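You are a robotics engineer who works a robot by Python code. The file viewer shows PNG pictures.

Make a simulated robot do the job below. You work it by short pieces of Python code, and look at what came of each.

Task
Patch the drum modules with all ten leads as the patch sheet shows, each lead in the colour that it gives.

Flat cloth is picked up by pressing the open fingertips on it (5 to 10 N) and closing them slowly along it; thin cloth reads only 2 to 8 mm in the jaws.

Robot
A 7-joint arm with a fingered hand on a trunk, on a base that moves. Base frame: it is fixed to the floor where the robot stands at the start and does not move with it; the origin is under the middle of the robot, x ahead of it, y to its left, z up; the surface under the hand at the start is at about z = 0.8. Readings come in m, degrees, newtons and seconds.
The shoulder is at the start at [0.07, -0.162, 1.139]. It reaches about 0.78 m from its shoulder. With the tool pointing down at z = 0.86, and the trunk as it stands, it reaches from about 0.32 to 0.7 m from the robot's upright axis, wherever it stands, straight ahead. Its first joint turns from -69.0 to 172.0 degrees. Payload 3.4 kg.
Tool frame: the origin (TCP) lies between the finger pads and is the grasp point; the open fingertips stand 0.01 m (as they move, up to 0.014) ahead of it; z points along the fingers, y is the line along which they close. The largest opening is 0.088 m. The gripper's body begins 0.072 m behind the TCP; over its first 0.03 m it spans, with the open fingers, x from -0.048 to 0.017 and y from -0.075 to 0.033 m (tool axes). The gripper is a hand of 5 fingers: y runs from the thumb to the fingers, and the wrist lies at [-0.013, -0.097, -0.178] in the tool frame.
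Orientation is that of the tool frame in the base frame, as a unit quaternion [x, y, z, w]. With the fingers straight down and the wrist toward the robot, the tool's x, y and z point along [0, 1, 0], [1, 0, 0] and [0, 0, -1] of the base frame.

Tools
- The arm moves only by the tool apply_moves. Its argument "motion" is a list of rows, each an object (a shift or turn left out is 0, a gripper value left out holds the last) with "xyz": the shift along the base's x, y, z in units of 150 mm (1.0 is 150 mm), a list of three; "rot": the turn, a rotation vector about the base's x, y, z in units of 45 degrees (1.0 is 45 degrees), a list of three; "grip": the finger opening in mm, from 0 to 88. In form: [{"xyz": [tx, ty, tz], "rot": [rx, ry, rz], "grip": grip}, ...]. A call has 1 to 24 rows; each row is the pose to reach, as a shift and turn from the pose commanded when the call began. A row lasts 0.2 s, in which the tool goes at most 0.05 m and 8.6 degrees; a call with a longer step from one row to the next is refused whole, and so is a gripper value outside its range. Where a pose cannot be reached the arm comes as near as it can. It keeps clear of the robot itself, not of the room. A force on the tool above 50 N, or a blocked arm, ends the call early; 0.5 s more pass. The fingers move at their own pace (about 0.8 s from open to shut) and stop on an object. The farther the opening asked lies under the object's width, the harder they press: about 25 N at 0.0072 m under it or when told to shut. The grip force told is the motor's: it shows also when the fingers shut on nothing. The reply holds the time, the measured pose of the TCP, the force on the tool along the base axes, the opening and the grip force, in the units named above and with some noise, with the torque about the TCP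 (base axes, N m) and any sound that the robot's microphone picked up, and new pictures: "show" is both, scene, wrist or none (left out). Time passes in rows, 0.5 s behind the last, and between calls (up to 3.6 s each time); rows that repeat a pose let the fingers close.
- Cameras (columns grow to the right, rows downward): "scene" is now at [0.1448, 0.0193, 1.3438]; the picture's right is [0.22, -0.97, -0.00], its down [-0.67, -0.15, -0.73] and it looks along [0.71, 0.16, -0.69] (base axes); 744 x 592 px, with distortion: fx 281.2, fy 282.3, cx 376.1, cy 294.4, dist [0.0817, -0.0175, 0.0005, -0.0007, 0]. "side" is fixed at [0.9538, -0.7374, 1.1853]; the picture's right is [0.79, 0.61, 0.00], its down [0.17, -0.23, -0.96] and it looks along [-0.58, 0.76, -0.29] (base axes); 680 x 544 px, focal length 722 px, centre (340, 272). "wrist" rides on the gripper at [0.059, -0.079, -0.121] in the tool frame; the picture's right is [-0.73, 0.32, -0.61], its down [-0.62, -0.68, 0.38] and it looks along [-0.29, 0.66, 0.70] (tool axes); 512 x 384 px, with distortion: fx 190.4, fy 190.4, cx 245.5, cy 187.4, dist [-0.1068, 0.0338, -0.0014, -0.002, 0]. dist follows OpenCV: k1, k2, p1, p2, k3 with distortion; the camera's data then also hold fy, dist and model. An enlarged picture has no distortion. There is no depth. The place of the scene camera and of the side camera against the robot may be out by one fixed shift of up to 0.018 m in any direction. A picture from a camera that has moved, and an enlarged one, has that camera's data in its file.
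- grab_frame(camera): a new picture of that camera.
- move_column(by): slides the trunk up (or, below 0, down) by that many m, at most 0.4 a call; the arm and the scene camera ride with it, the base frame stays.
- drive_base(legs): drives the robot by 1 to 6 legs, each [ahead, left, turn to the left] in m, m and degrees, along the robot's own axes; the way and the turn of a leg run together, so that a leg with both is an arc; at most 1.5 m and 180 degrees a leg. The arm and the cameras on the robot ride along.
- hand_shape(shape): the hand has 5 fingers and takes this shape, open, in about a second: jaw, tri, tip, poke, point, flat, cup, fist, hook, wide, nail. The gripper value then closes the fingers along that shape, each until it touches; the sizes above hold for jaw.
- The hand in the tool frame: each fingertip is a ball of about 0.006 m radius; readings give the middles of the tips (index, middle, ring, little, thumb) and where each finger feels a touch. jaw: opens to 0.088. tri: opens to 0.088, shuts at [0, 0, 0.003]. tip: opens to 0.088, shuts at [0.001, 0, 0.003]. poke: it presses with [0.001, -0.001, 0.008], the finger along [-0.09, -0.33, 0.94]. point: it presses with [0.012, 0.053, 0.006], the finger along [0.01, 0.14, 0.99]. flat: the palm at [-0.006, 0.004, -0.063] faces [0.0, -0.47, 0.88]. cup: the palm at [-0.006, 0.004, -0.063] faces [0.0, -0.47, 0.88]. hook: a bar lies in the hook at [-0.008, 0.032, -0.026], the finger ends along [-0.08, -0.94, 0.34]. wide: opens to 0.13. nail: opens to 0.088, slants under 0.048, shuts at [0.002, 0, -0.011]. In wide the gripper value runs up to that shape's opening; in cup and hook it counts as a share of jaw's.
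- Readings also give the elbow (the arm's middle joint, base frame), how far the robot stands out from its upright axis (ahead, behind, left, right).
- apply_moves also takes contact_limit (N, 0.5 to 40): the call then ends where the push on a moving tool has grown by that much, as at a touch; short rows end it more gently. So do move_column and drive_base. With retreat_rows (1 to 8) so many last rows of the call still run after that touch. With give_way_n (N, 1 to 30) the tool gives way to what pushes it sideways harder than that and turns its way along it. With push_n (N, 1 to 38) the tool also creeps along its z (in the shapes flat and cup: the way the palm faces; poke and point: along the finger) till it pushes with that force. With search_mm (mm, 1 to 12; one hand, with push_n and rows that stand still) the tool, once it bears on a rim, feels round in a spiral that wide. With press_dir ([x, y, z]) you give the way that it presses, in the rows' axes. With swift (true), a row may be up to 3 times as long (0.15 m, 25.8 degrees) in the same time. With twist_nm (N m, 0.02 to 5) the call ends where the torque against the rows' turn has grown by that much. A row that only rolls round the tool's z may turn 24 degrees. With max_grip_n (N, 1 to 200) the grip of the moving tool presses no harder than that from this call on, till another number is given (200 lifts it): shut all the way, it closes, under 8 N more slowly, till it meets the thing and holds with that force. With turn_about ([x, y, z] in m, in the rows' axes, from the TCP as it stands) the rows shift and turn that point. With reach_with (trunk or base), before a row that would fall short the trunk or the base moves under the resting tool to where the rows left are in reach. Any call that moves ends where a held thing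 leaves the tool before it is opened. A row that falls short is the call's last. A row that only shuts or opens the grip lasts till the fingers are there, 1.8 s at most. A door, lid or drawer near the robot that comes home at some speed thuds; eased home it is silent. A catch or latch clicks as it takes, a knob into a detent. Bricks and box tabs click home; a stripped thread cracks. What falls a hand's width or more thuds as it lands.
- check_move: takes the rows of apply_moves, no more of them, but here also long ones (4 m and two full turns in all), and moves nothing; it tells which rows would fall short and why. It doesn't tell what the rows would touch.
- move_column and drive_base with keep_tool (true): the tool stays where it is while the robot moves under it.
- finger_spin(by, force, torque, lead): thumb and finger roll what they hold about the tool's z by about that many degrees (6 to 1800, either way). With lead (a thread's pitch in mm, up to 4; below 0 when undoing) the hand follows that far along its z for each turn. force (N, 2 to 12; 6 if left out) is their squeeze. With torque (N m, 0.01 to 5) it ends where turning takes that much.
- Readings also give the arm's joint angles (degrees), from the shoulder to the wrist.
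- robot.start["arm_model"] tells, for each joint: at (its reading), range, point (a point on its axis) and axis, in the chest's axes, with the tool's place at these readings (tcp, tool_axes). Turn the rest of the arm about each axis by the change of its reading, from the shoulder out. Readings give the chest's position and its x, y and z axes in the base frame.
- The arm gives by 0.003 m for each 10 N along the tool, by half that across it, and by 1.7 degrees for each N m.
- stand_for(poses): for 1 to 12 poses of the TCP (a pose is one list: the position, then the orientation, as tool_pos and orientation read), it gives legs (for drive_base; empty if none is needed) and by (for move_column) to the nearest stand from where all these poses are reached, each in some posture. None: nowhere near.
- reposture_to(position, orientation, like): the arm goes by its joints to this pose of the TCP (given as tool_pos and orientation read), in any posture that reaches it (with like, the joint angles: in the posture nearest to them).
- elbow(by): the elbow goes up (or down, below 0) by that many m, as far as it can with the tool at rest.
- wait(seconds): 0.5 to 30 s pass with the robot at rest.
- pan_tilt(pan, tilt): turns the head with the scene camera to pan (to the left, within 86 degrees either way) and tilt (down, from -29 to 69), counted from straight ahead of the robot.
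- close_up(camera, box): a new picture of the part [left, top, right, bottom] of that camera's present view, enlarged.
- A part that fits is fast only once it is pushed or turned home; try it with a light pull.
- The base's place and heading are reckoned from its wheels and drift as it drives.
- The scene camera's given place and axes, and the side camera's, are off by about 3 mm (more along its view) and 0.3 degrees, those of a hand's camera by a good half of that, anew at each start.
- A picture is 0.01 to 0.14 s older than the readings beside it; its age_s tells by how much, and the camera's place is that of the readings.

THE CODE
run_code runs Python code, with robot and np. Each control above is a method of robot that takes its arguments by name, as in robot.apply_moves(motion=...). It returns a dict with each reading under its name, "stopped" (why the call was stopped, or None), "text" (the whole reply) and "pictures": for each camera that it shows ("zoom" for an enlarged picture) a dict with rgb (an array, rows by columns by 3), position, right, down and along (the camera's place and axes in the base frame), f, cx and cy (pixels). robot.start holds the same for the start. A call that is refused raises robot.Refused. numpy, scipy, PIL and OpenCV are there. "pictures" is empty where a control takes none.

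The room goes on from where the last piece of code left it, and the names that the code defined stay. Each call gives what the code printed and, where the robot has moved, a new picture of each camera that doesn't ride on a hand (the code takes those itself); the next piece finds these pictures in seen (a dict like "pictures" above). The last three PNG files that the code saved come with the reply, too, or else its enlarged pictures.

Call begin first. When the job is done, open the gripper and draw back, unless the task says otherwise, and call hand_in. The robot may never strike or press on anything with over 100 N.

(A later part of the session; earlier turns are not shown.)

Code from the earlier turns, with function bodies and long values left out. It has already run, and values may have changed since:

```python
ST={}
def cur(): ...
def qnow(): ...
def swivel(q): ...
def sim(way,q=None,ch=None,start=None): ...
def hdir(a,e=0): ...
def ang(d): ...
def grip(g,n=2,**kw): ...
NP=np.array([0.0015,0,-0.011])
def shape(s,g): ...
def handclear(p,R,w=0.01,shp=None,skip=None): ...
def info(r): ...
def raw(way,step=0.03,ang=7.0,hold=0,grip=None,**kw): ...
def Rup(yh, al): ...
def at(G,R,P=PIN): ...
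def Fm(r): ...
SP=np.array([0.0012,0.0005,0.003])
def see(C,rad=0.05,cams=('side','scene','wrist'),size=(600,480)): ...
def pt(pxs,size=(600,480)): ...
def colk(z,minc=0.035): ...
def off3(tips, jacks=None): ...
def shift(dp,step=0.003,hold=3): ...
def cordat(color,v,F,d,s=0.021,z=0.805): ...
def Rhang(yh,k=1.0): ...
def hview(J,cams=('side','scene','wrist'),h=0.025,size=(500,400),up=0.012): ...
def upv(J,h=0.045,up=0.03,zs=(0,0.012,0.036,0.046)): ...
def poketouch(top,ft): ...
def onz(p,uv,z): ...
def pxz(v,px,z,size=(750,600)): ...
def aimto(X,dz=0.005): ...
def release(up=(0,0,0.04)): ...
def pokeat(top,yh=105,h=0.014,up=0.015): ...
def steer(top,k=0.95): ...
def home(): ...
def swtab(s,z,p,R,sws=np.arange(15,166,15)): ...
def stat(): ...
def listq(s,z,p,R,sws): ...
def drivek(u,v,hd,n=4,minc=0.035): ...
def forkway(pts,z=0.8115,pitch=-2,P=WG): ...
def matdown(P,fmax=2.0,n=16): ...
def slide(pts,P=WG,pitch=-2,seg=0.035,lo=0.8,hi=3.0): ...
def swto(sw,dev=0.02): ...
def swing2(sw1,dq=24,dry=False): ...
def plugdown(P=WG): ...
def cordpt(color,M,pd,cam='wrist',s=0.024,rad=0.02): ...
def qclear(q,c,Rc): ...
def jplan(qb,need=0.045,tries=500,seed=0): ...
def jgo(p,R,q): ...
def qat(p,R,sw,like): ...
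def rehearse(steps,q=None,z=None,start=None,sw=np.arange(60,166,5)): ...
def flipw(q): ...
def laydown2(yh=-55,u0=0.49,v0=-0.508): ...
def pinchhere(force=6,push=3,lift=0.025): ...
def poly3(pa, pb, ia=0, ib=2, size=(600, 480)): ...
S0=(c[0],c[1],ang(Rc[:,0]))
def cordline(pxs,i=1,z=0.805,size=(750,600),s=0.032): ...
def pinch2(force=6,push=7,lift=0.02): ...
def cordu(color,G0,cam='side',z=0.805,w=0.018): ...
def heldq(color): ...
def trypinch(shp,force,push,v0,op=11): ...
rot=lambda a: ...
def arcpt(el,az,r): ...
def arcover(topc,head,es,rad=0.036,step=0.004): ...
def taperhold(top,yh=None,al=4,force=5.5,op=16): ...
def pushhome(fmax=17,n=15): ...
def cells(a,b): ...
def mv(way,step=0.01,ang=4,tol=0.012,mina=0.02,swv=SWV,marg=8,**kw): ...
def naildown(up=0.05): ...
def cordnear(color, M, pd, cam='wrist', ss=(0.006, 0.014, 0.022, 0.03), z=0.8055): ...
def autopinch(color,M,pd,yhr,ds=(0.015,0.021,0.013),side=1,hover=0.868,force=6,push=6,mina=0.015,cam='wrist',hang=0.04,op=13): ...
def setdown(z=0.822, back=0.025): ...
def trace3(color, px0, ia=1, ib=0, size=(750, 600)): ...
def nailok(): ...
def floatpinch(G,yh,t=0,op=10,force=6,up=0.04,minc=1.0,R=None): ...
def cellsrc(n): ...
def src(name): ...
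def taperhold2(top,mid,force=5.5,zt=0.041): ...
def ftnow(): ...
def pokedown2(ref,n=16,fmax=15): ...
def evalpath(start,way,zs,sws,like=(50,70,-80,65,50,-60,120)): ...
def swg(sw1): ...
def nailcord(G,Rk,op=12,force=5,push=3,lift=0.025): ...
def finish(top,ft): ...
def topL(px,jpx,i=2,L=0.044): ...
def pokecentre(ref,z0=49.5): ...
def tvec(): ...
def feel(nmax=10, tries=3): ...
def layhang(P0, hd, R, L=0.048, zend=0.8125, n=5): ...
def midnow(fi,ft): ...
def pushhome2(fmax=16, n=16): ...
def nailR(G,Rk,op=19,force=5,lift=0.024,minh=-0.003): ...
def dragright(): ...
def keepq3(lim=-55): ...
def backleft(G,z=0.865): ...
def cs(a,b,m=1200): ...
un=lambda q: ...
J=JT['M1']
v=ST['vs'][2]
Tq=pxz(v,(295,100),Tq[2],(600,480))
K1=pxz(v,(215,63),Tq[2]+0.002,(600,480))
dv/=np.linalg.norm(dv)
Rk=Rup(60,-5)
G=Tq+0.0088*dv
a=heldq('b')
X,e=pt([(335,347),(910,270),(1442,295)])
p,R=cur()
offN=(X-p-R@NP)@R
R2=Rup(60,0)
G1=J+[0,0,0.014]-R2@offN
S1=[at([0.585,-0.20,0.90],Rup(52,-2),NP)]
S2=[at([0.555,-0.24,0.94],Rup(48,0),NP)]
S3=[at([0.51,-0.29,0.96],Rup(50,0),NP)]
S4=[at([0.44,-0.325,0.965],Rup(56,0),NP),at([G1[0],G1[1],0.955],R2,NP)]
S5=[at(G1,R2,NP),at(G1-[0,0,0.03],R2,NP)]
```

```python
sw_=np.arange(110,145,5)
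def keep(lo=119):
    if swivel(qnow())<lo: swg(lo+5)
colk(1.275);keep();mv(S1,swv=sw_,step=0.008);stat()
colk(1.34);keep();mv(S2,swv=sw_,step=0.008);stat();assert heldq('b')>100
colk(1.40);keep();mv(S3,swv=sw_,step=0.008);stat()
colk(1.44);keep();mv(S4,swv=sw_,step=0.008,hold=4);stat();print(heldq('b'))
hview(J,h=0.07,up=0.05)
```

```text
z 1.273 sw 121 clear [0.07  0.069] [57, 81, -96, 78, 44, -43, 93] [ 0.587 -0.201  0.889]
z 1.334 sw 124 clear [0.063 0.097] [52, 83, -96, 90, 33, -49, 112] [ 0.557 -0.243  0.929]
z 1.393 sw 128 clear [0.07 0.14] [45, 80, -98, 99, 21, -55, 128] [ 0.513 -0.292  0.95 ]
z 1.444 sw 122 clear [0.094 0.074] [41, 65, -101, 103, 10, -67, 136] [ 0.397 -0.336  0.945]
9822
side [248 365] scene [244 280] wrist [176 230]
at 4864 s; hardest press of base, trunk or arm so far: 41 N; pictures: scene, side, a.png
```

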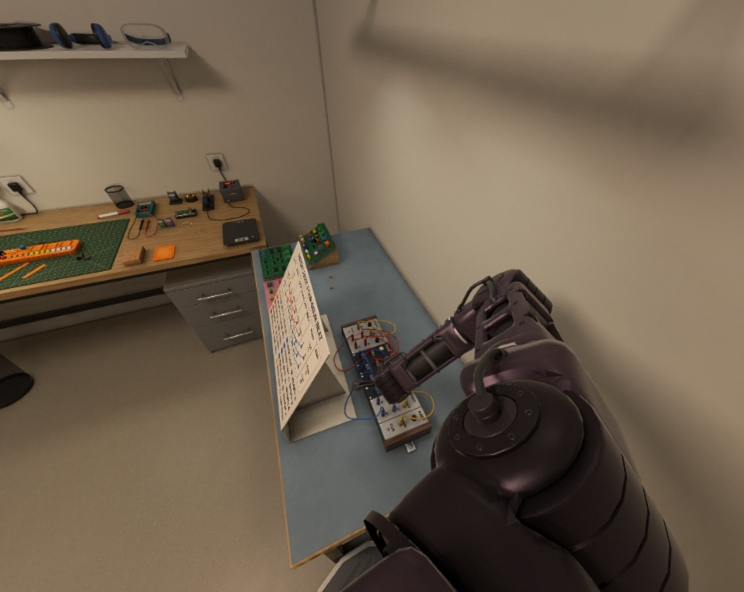

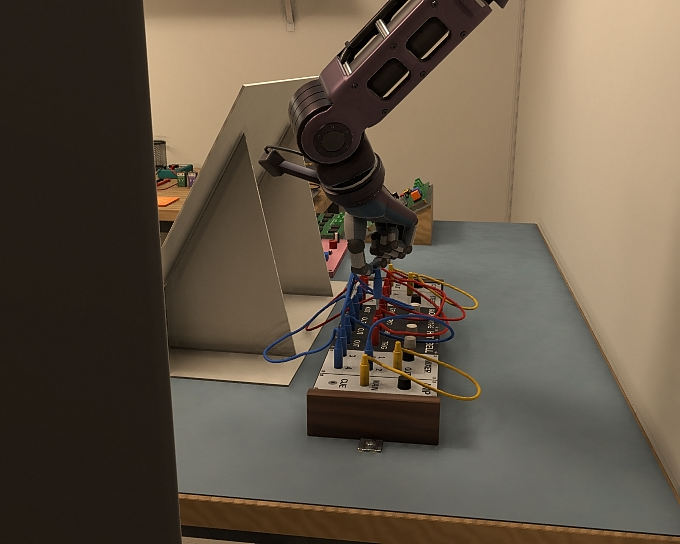

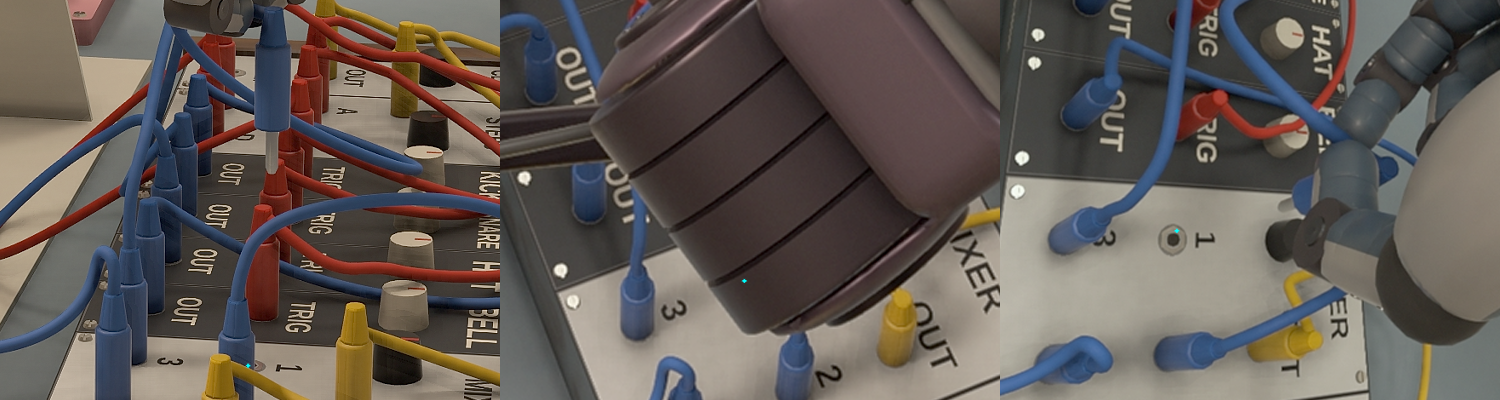

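```python
d=off3([(272,173),None,(279,208)],[(250,366),None,(172,240)])
shift([-d[0],-d[1],0],step=0.002,hold=1);r=shift([0,0,0.012-d[2]],step=0.003,hold=5);info(r);stat();hview(J,h=0.032,up=0.022,cams=('side','wrist'),size=(750,600))
```

```text
tip - jack [ 5.5 -1.  58.9] [0. 0.]
w 0.0001 g 5.0 F [-0.8  0.2  0.2] tips [[3.1, 4.8, -10.2], [1.3, -7.3, -10.5]] touch [None, None]  
z 1.444 sw 123 clear [0.105 0.086] [36, 57, -100, 91, 7, -63, 138] [ 0.391 -0.334  0.897]
side [372 538] wrist [246 349]
at 4869 s; hardest press of base, trunk or arm so far: 41 N; pictures: scene, side, a.png
```

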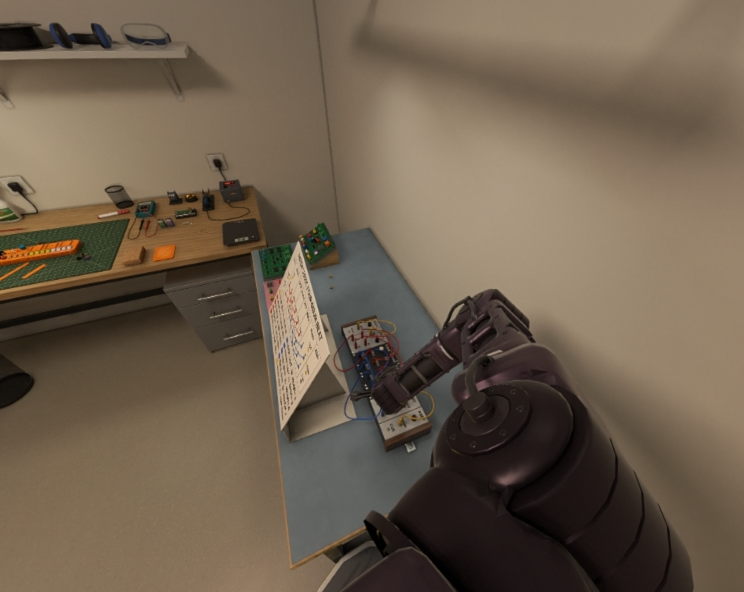

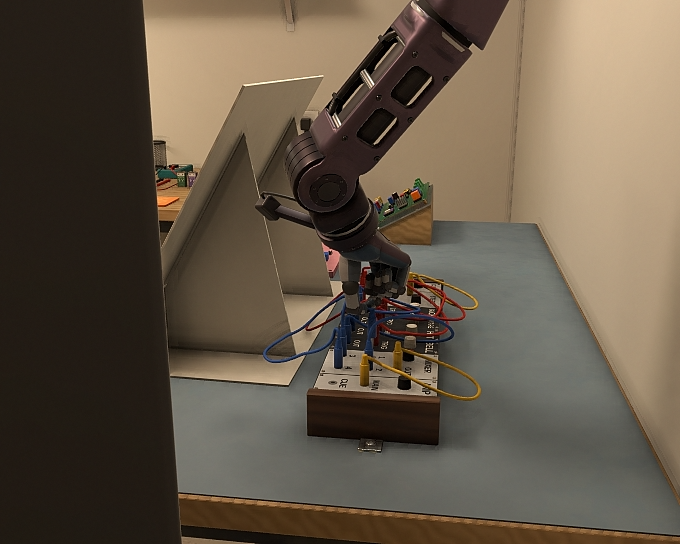

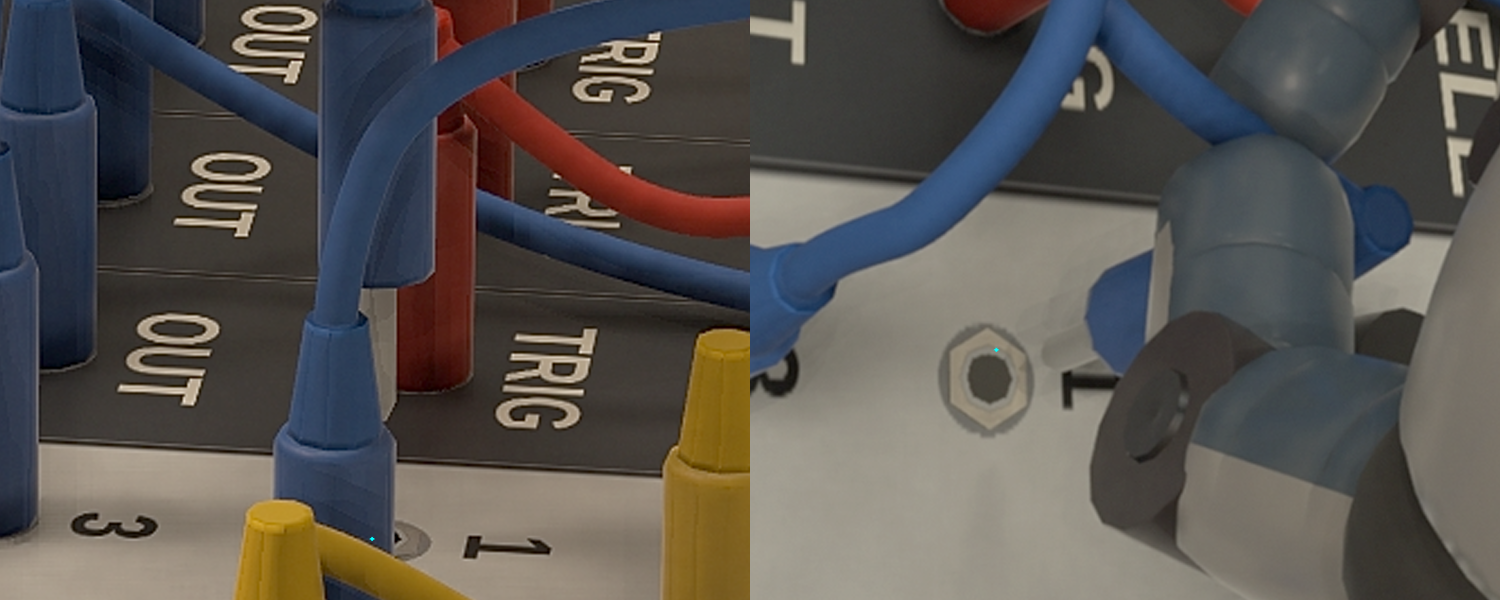

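```python
d=off3([(377,421),(296,357)],[(376,540),(238,379)])
shift([-d[0],-d[1],0],step=0.002,hold=1);r=shift([0,0,0.0012-d[2]],step=0.002,hold=5);info(r);hview(J,h=0.022,up=0.012,cams=('side','wrist'),size=(750,600))
```

```text
tip - jack [-0.2 -0.1 10.9] [0.2 0.2]
w 0.0001 g 5.2 F [0.5 0.1 0.8] tips [[3.1, 4.8, -10.2], [1.3, -7.3, -10.5]] touch [None, None]  
side [372 489] wrist [268 342]
at 4872 s; hardest press of base, trunk or arm so far: 41 N; pictures: scene, side, a.png
```

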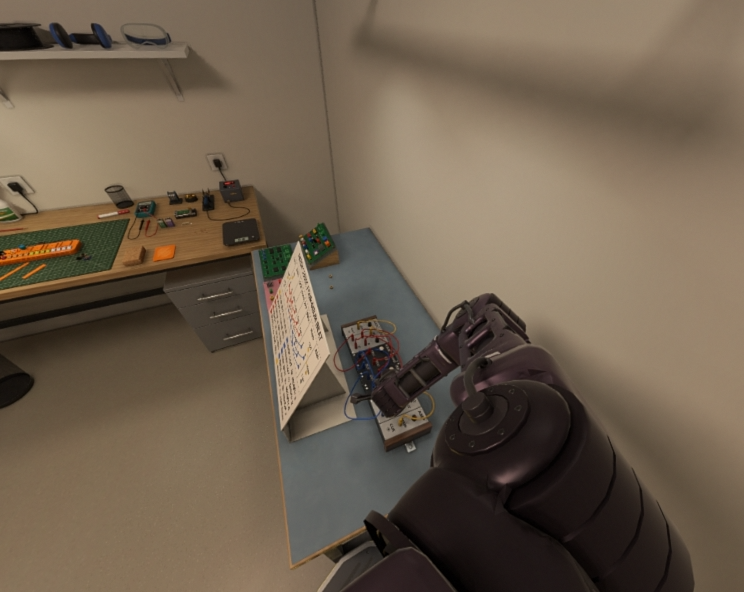

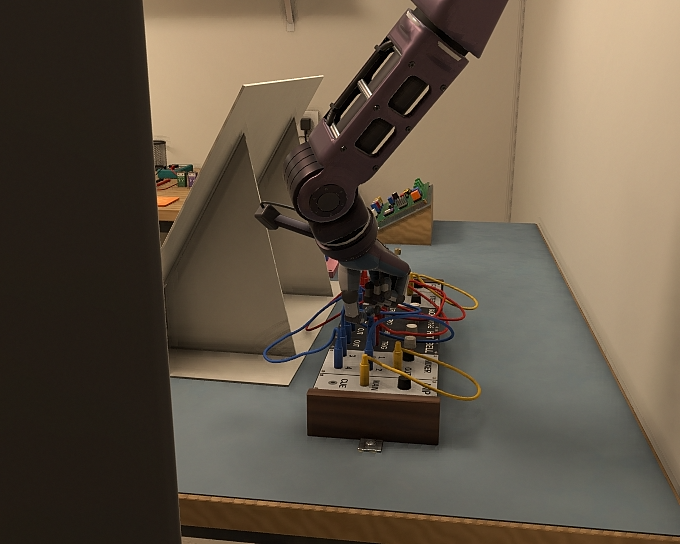

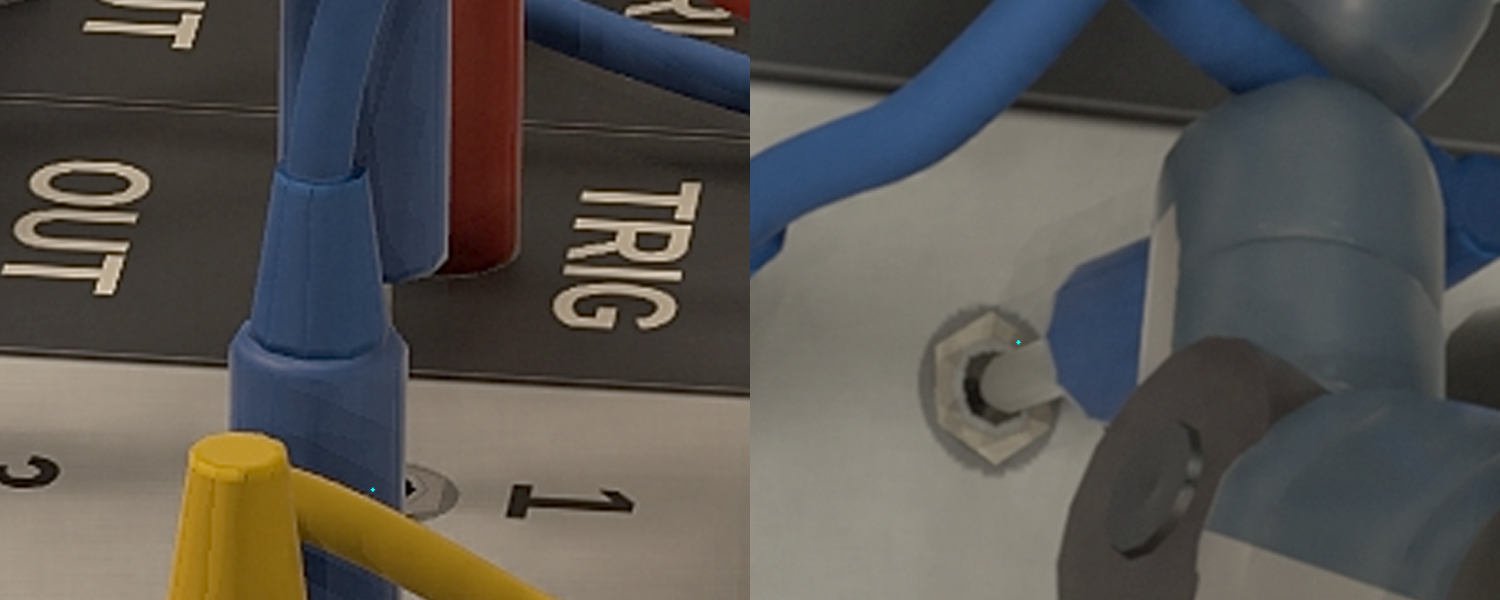

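```python
d=off3([(363,470),(237,385)],[(379,490),(243,388)])
shift([-d[0],-d[1],0],step=0.002,hold=5);hview(J,h=0.022,up=0.012,cams=('side','wrist'),size=(750,600))
```

```text
tip - jack [-1.  -0.1  1.2] [0.1 0.1]
side [372 489] wrist [268 341]
at 4873 s; hardest press of base, trunk or arm so far: 41 N; pictures: scene, side, a.png
```

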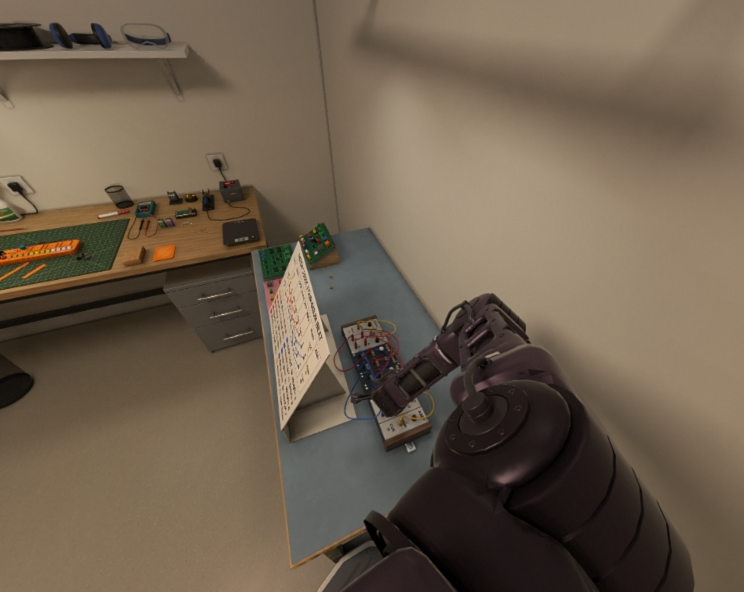

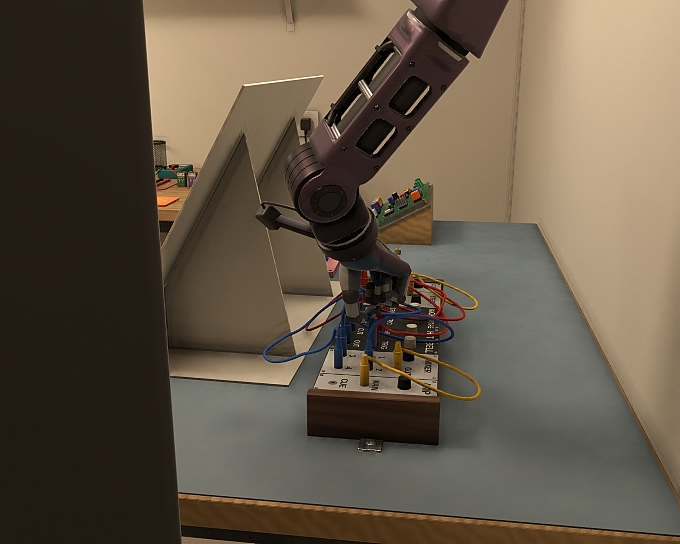

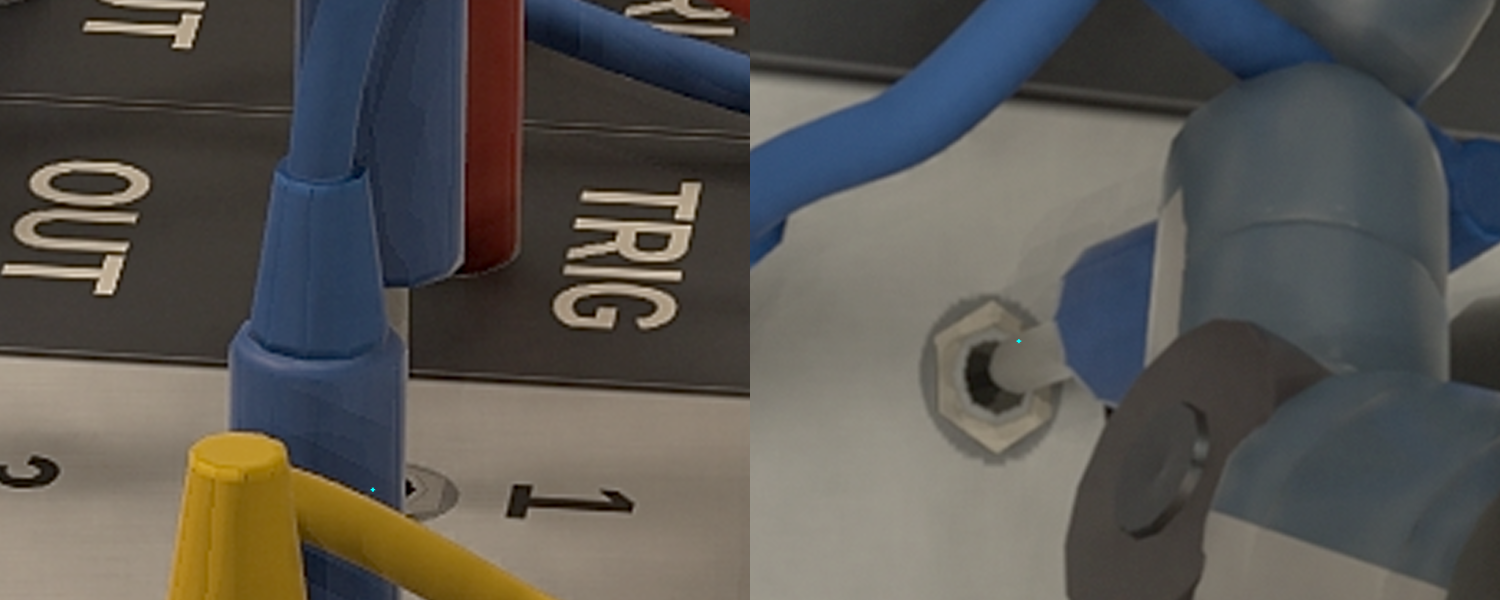

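```python
p,R=ST['cmd'];p=p+[0,-0.0002,0];r=raw([(p+[0,0,-0.005],R)],step=0.0015,hold=2);print(Fm(r).round(2))
for k in (1,2,3):
    r=raw([(p+[0,0,-0.005-0.0014*k],R)],step=0.0008,hold=2);f=Fm(r);print(f.round(2))
    if f[2]>2.5: break
info(r);print((cur()[0]+R@NP-J).round(4));hview(J,h=0.04,up=0.028,cams=('side','wrist'),size=(750,600))
```

```text
[-0.16  0.08  0.35]
[-0.15  0.06  0.71]
[-0.    0.34  0.82]
[0.53 0.17 1.61]
w 0.0001 g 4.8 F [-0.  -0.4  0.7] tips [[3.1, 4.8, -10.2], [1.3, -7.3, -10.5]] touch [None, None]  
[-0.0081  0.0017  0.0423]
side [372 543] wrist [235 354]
at 4877 s; hardest press of base, trunk or arm so far: 41 N; pictures: scene, side, a.png
```

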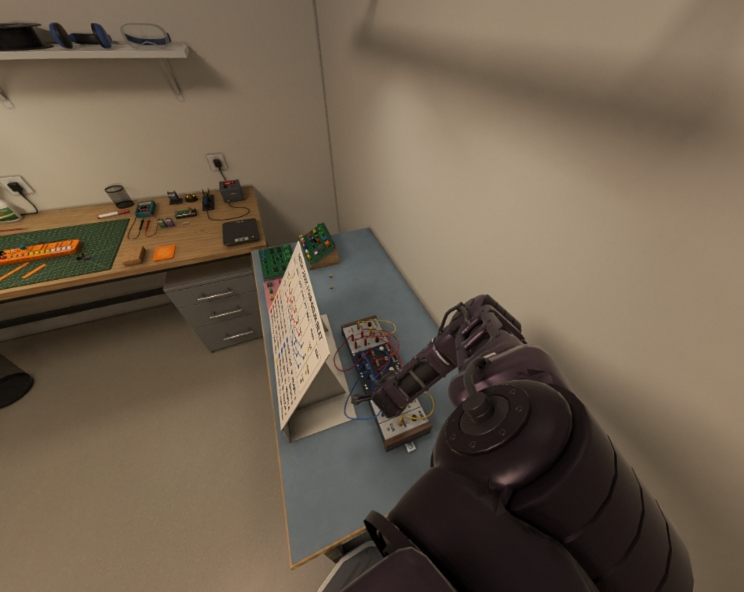

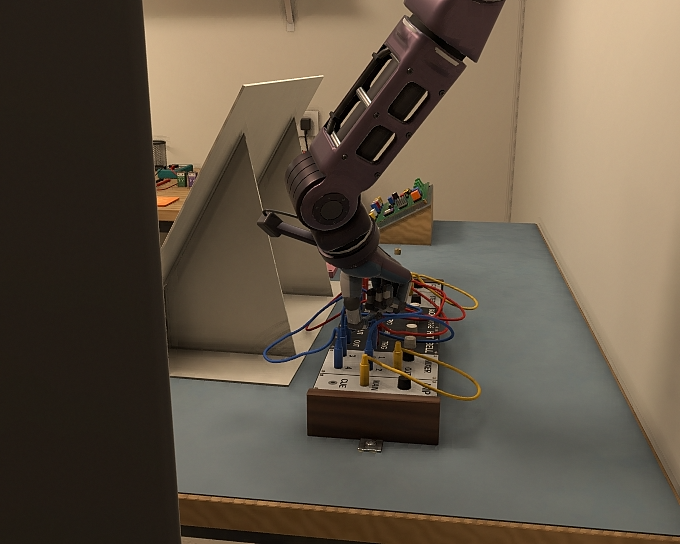

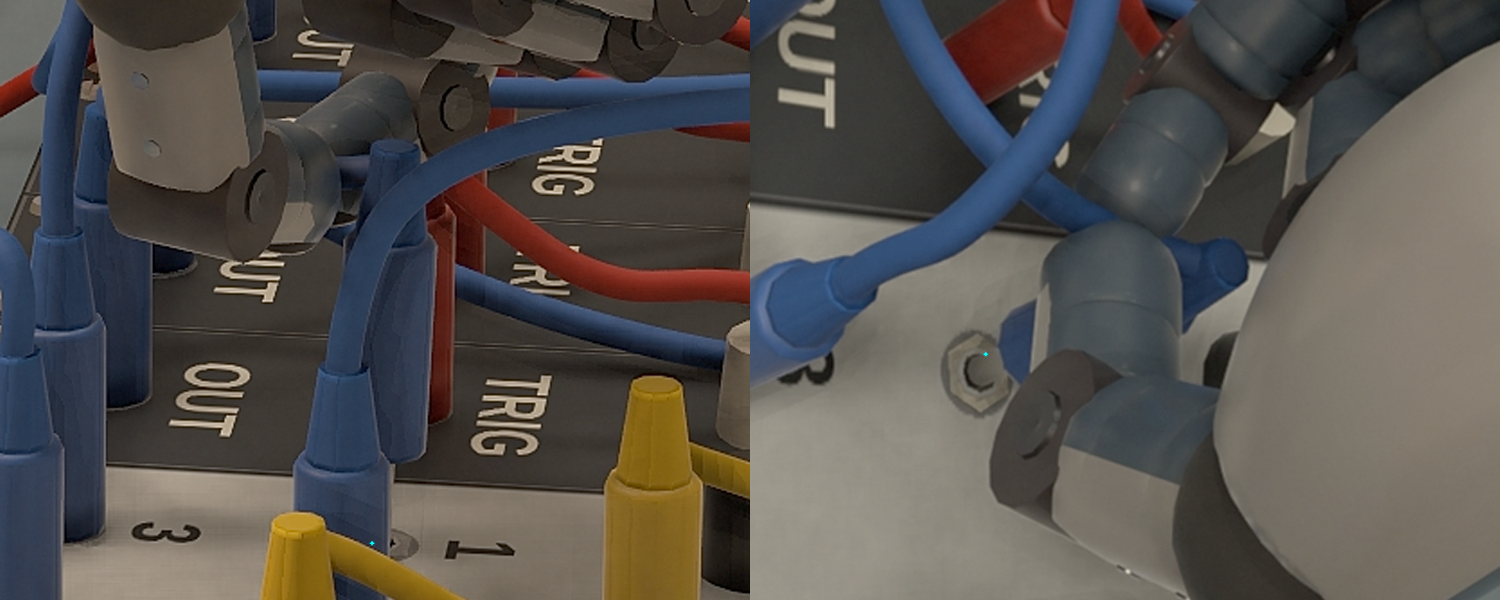

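```python
p,R=ST['cmd'];fs=[];e=hdir(330)
for k in range(1,10):
    r=raw([(p+e*(0.00003*k*k)+[0,0,-0.0013*k],R)],step=0.0008,hold=2);f=Fm(r);fs.append(f[2]);print(f.round(2),r.get('touch'))
    if f[2]>3.5 or (k>1 and f[2]<max(fs)-1.3): break
print((cur()[0]+R@NP-J).round(4));hview(J,h=0.04,up=0.028,cams=('side','wrist'),size=(750,600))
```

```text
[0.19 0.11 1.2 ] None
[ 0.23 -0.12  1.78] None
[0.03 0.15 1.71] None
[-0.04 -0.05  1.75] [[-0.0018, 0.0033, -0.0085], None, None, None, None]
[-0.05 -0.11  2.05] [[-0.0004, 0.0032, -0.0096], None, None, None, None]
[-0.48 -0.19  3.44] [[-0.0011, 0.0028, -0.0089], None, None, None, [-0.0021, -0.0025, -0.0087]]
[0.54 0.28 2.17] [[-0.0017, 0.0029, -0.0095], None, None, None, [-0.0018, -0.0033, -0.0088]]
[ 0.13 -0.16  3.12] [[-0.0014, 0.0032, -0.0089], None, None, None, [-0.0017, -0.0029, -0.0089]]
[-0.57  0.16  4.71] [[-0.0001, 0.0021, -0.0085], None, None, None, [-0.0009, -0.0035, -0.0092]]
[-0.007   0.0006  0.0309]
side [372 543] wrist [231 359]
at 4887 s; hardest press of base, trunk or arm so far: 41 N; pictures: scene, side, a.png
```

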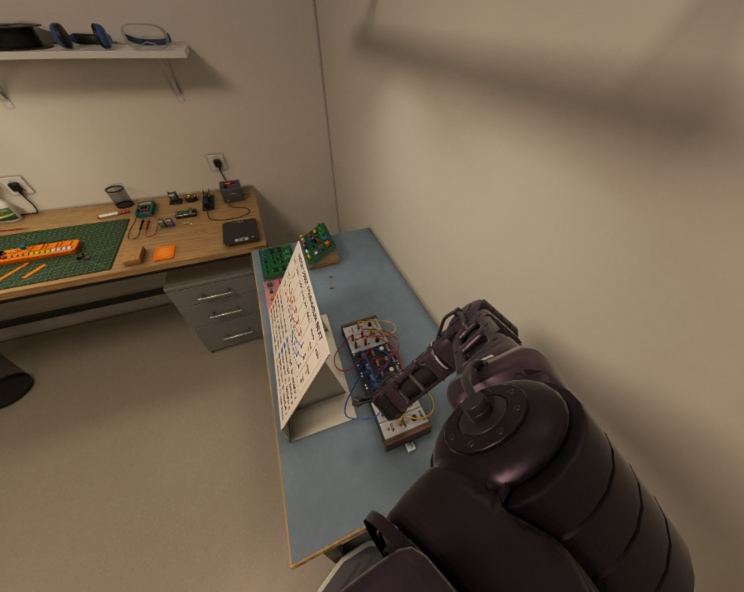

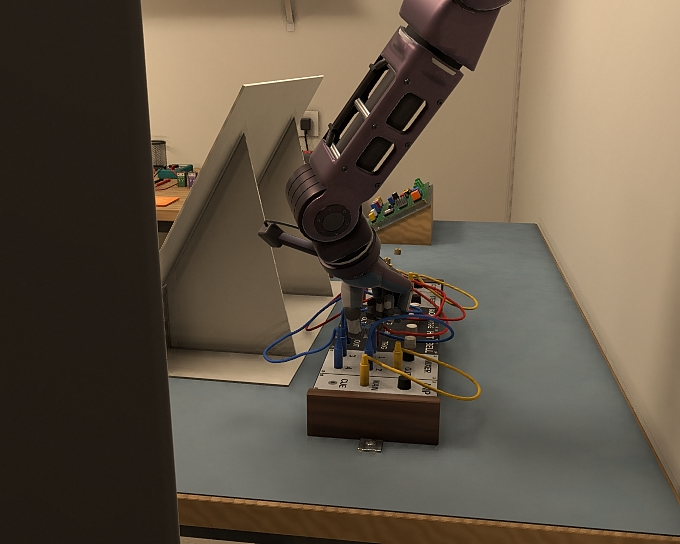

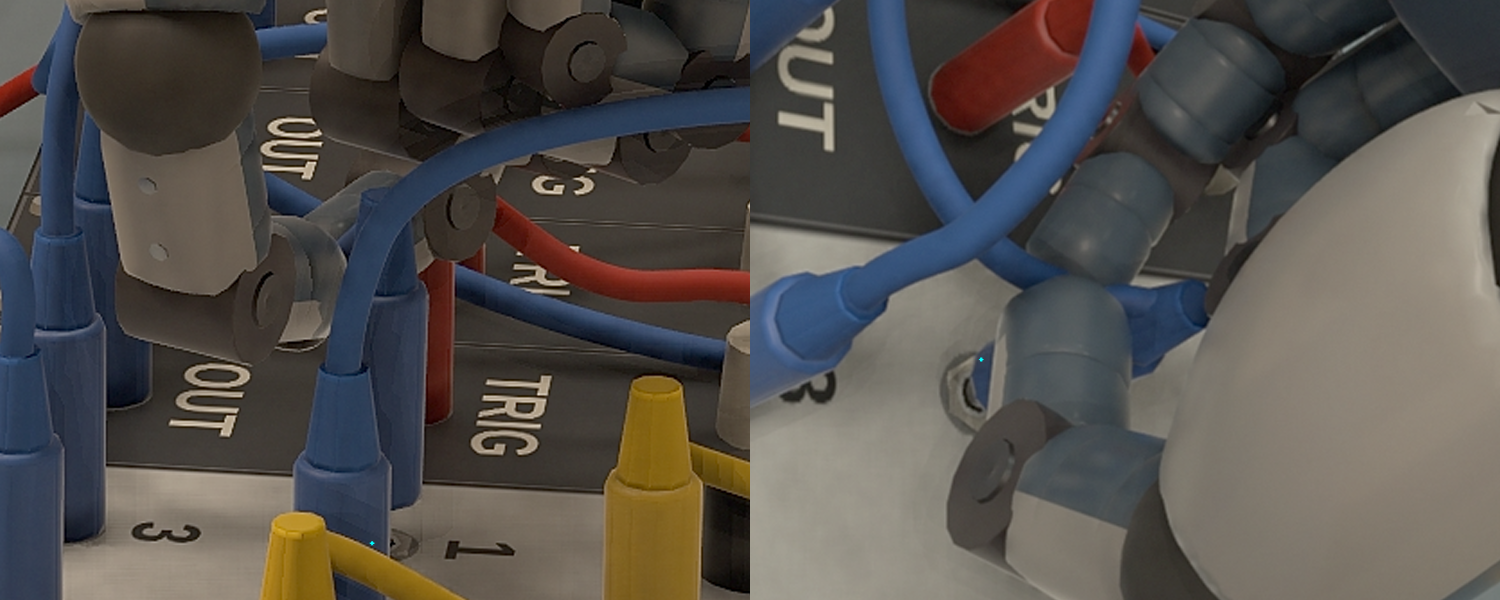

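```python
shift([-0.0012,0.0007,0.010],step=0.0012,hold=1)
for w in (3.2,6.4,10,13): r=grip(w,1)
info(r);hview(J,h=0.045,up=0.028,cams=('side','wrist'),size=(750,600))
```

```text
w 0.0115 g 0.0 F [-0.   0.1 -0.5] tips [[1.8, 13.0, -10.1], [1.9, -13.1, -11.0]] touch [None, None]  
side [372 516] wrist [249 350]
at 4892 s; hardest press of base, trunk or arm so far: 41 N; pictures: scene, side, a.png
```

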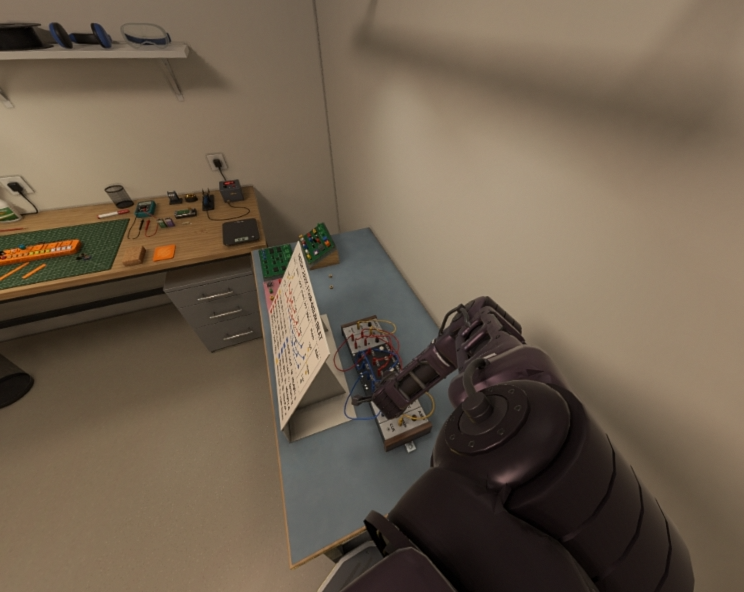

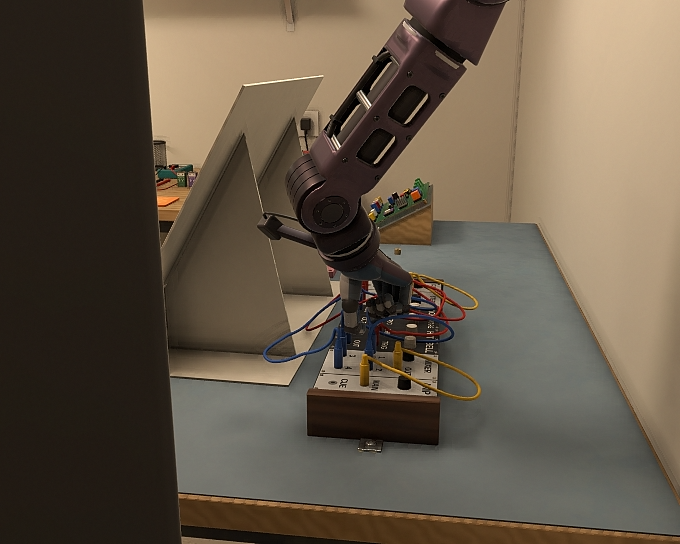

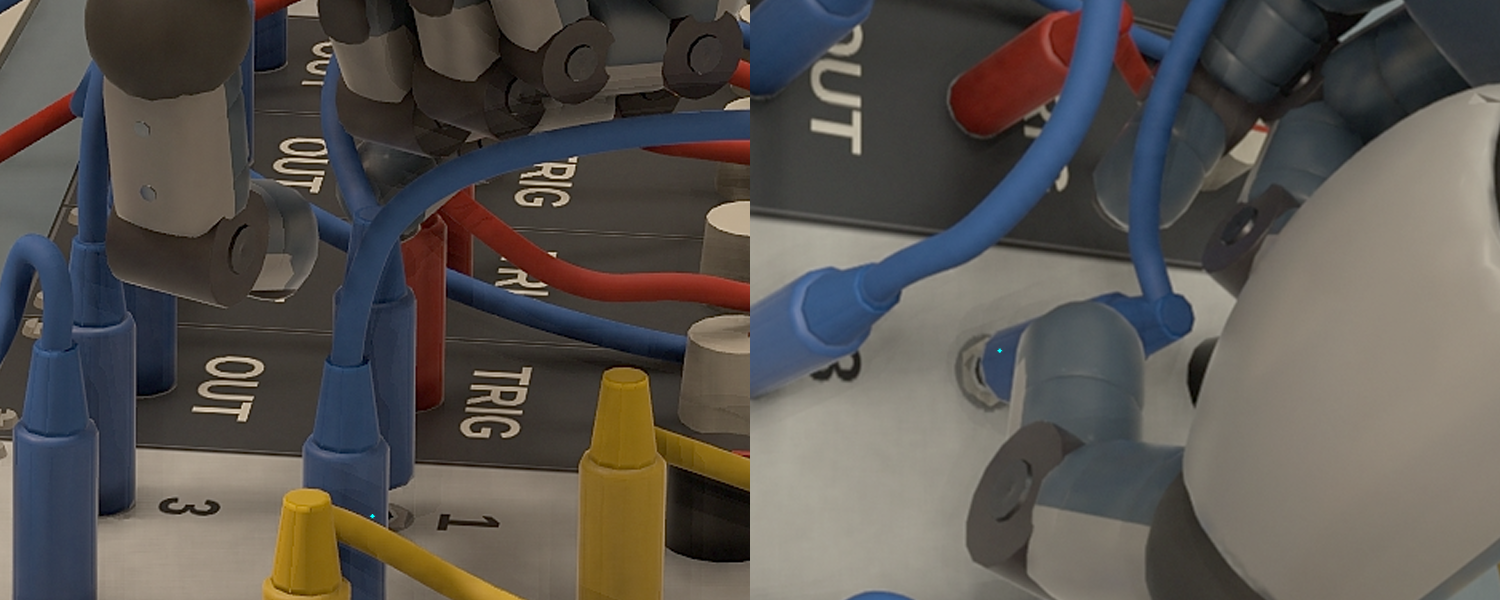

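```python
p,R=ST['cmd'];r=raw([(p+[0.001,0.001,0.005],R)],step=0.0015,hold=0,contact_limit=2.5,grip=18);info(r)
p,R=ST['cmd'];r=raw([(p+[0.003,0.001,0.008],R)],step=0.0015,hold=1,contact_limit=2.5,grip=28);info(r)
hview(J,h=0.055,up=0.035,cams=('side','wrist'),size=(750,600))
```

```text
w 0.0168 g 0.2 F [ 0.7 -0.3  0.4] tips [[2.2, 14.1, -9.6], [1.7, -15.5, -10.7]] touch [None, None]  
w 0.0276 g 0.0 F [-1.1  0.2 -0. ] tips [[1.1, 19.8, -10.3], [1.7, -20.7, -11.2]] touch [None, None]  
side [372 521] wrist [256 345]
at 4895 s; hardest press of base, trunk or arm so far: 41 N; pictures: scene, side, a.png
```

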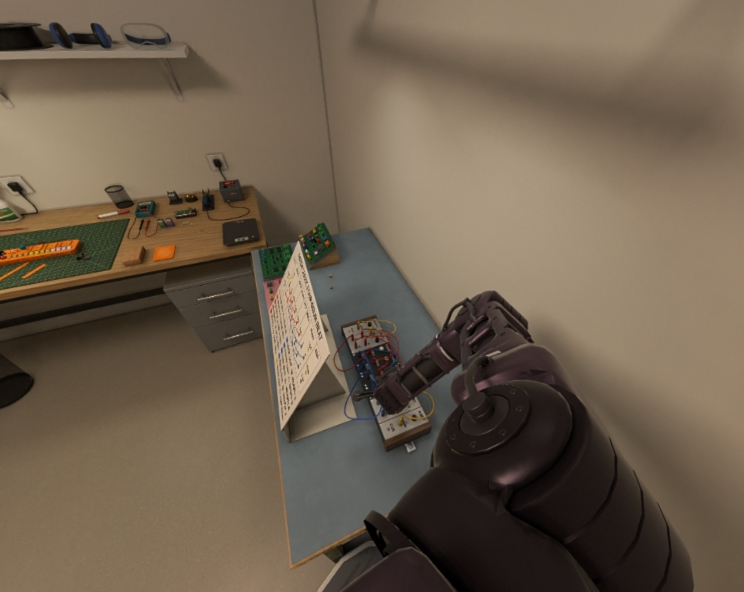

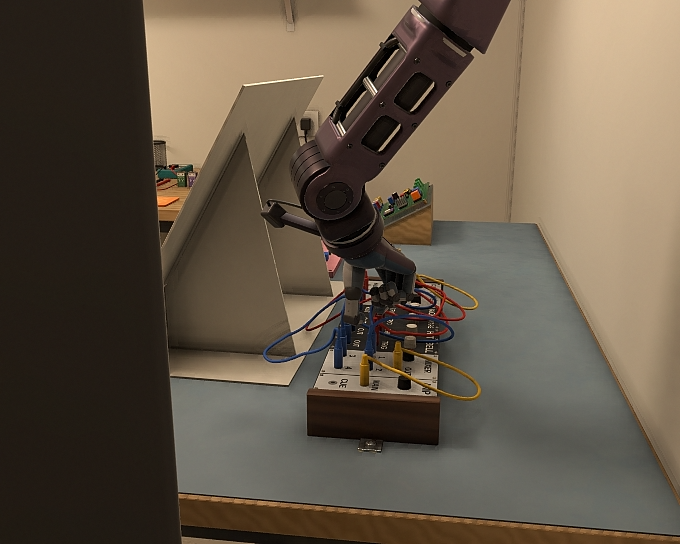

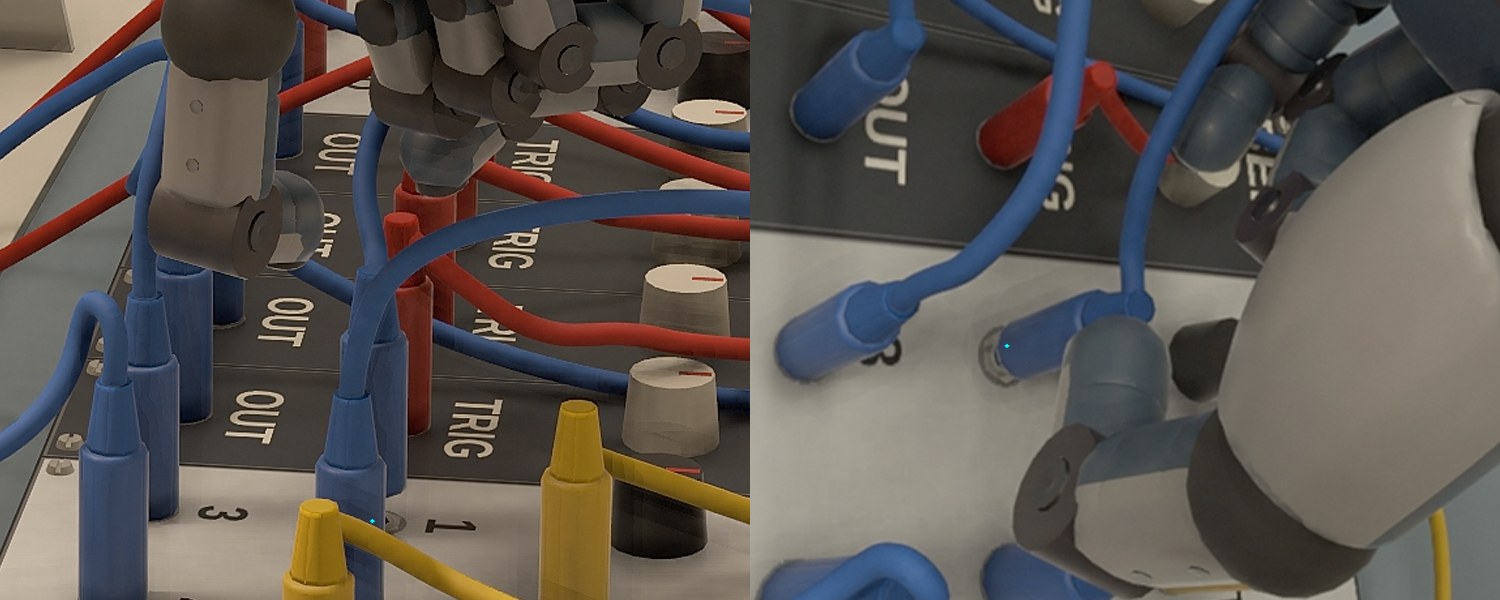

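```python
p,R=ST['cmd'];r=raw([(p+[0.004,0,0.012],R),(p+[0.010,0,0.045],R)],step=0.003,hold=3,contact_limit=2.5);info(r);stat()
hview(J,h=0.07,up=0.04,cams=('side','wrist'),size=(750,600))
for yh in (45,60,75,90,110,130,150): print(yh,handclear(*at(J+[0,0,0.026],Rup(yh,0),SP),0.016,'tri'),swtab(S0,1.444,*at(J+[0,0,0.026],Rup(yh,0),SP),[90,105,120,135]))
```

```text
w 0.0276 g 0.0 F [ 0.1  0.1 -0.6] tips [[1.1, 19.8, -10.3], [1.7, -20.7, -11.2]] touch [None, None]  
z 1.441 sw 125 clear [0.1   0.084] [41, 65, -102, 101, 9, -65, 136] [ 0.407 -0.333  0.936]
side [372 498] wrist [291 335] 
45 [(12.6, 'M2', [0, -14, 3]), (13.2, 'B_T', [7, 19, -8]), (14.9, 'M3', [0, -14, 3])] 119/11 115/12 110/15 105/15
60 [(8.2, 'M2', [0, -20, -8]), (9.9, 'B_T', [7, 20, -11]), (17.5, 'M4', [0, -22, -14])] 129/21 129/21 133/21 128/22
75 [(4.7, 'M2', [0, -22, -14]), (8.7, 'B_T', [7, 20, -11]), (20.7, 'case', [0, -14, 3])] 118/33 114/32 122/31 141/30
90 [(3.8, 'M2', [0, -22, -14]), (8.0, 'B_T', [-8, 25, -12]), (20.0, 'M3', [7, 14, 3])] 111/46 104/45 108/43 123/40
110 [(3.9, 'B_T', [-8, 24, -9]), (7.1, 'M2', [0, -22, -14]), (15.0, 'M3', [7, 14, 3])] 108/52  98/59  98/61 109/46
130 [(7.0, 'B_T', [-8, 24, -9]), (10.7, 'M3', [7, 19, -8]), (13.5, 'M2', [0, -20, -8])] 110/54 100/60  99/61 108/60
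150 [(5.7, 'M3', [7, 19, -8]), (13.5, 'B_T', [-8, 16, 1]), (15.3, 'B_O', [-8, 27, -14])] 118/48 110/38 110/51 118/51
at 4899 s; hardest press of base, trunk or arm so far: 41 N; pictures: scene, side, a.png
```

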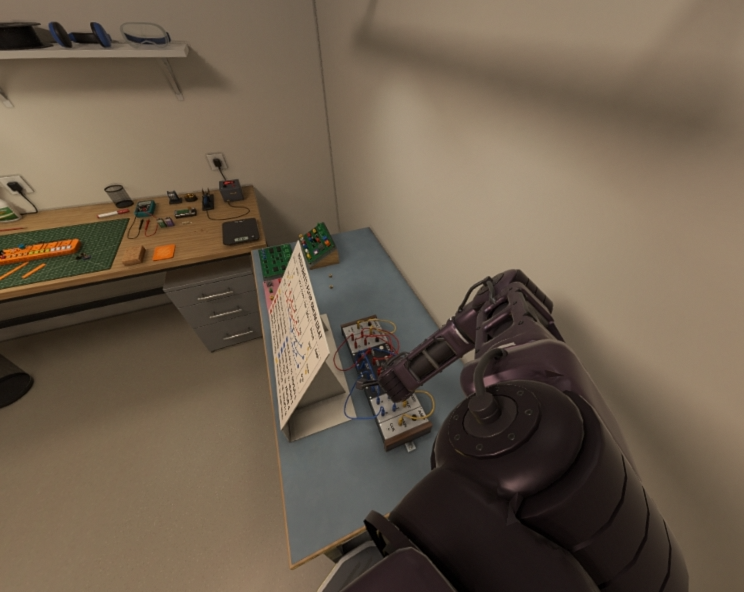

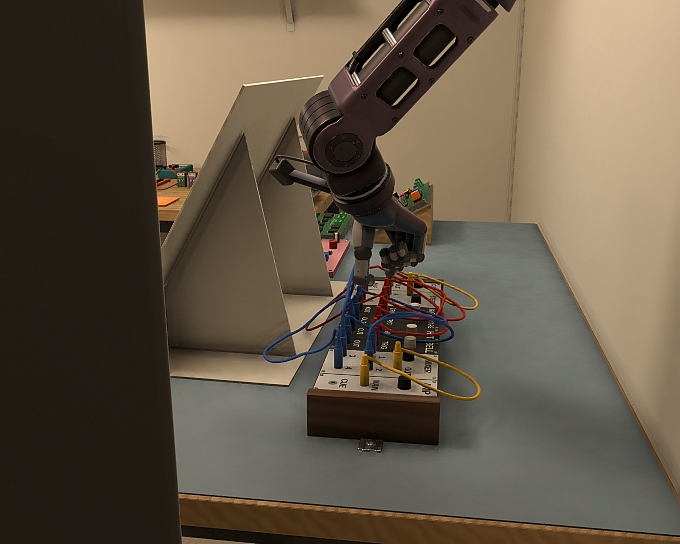

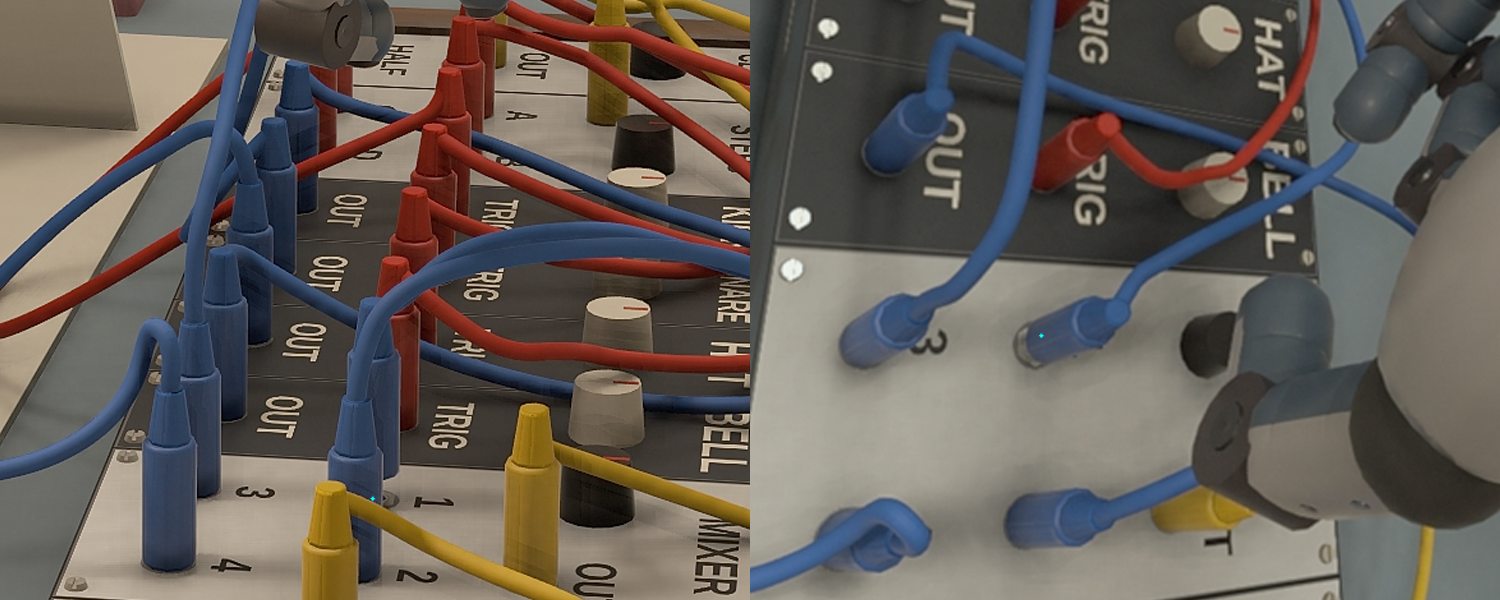

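```python
shift([0,0,0.012],step=0.006,hold=0);shape('tri',15);R_=Rup(128,0)
W=[at(J+[0.004,0,0.108],Rup(85,0),SP),at(J+[0,-0.002,0.10],R_,SP),at(J+[0,-0.002,0.062],R_,SP)];print(sim(W))
mv(W,step=0.006,hold=3,contact_limit=3,swv=np.arange(95,130,5));stat();info(ST['r']);upv(J,h=0.042,up=0.034,zs=(0,0.03,0.04))
```

```text
{'q': array([ 29.,  70., -93.,  85., -56., -13., 134.]), 'arm': 0.079, 'hand': 0.087, 'marg': 19, 'err': 0.0, 'jump': 9, 'sw': 138}
z 1.443 sw 138 clear [0.09  0.104] [29, 70, -94, 85, -55, -13, 134] [ 0.402 -0.339  0.914]
w 0.0131 g 0.0 F [0.1 0.3 0.2] tips [[7.0, 13.3, 3.6], [-8.0, 13.5, 3.8], [-0.1, -13.9, 3.1]] touch [None, None, None]  
side [247 387] scene [243 291] wrist [159 241]
at 4910 s; hardest press of base, trunk or arm so far: 41 N; pictures: scene, side, a.png
```

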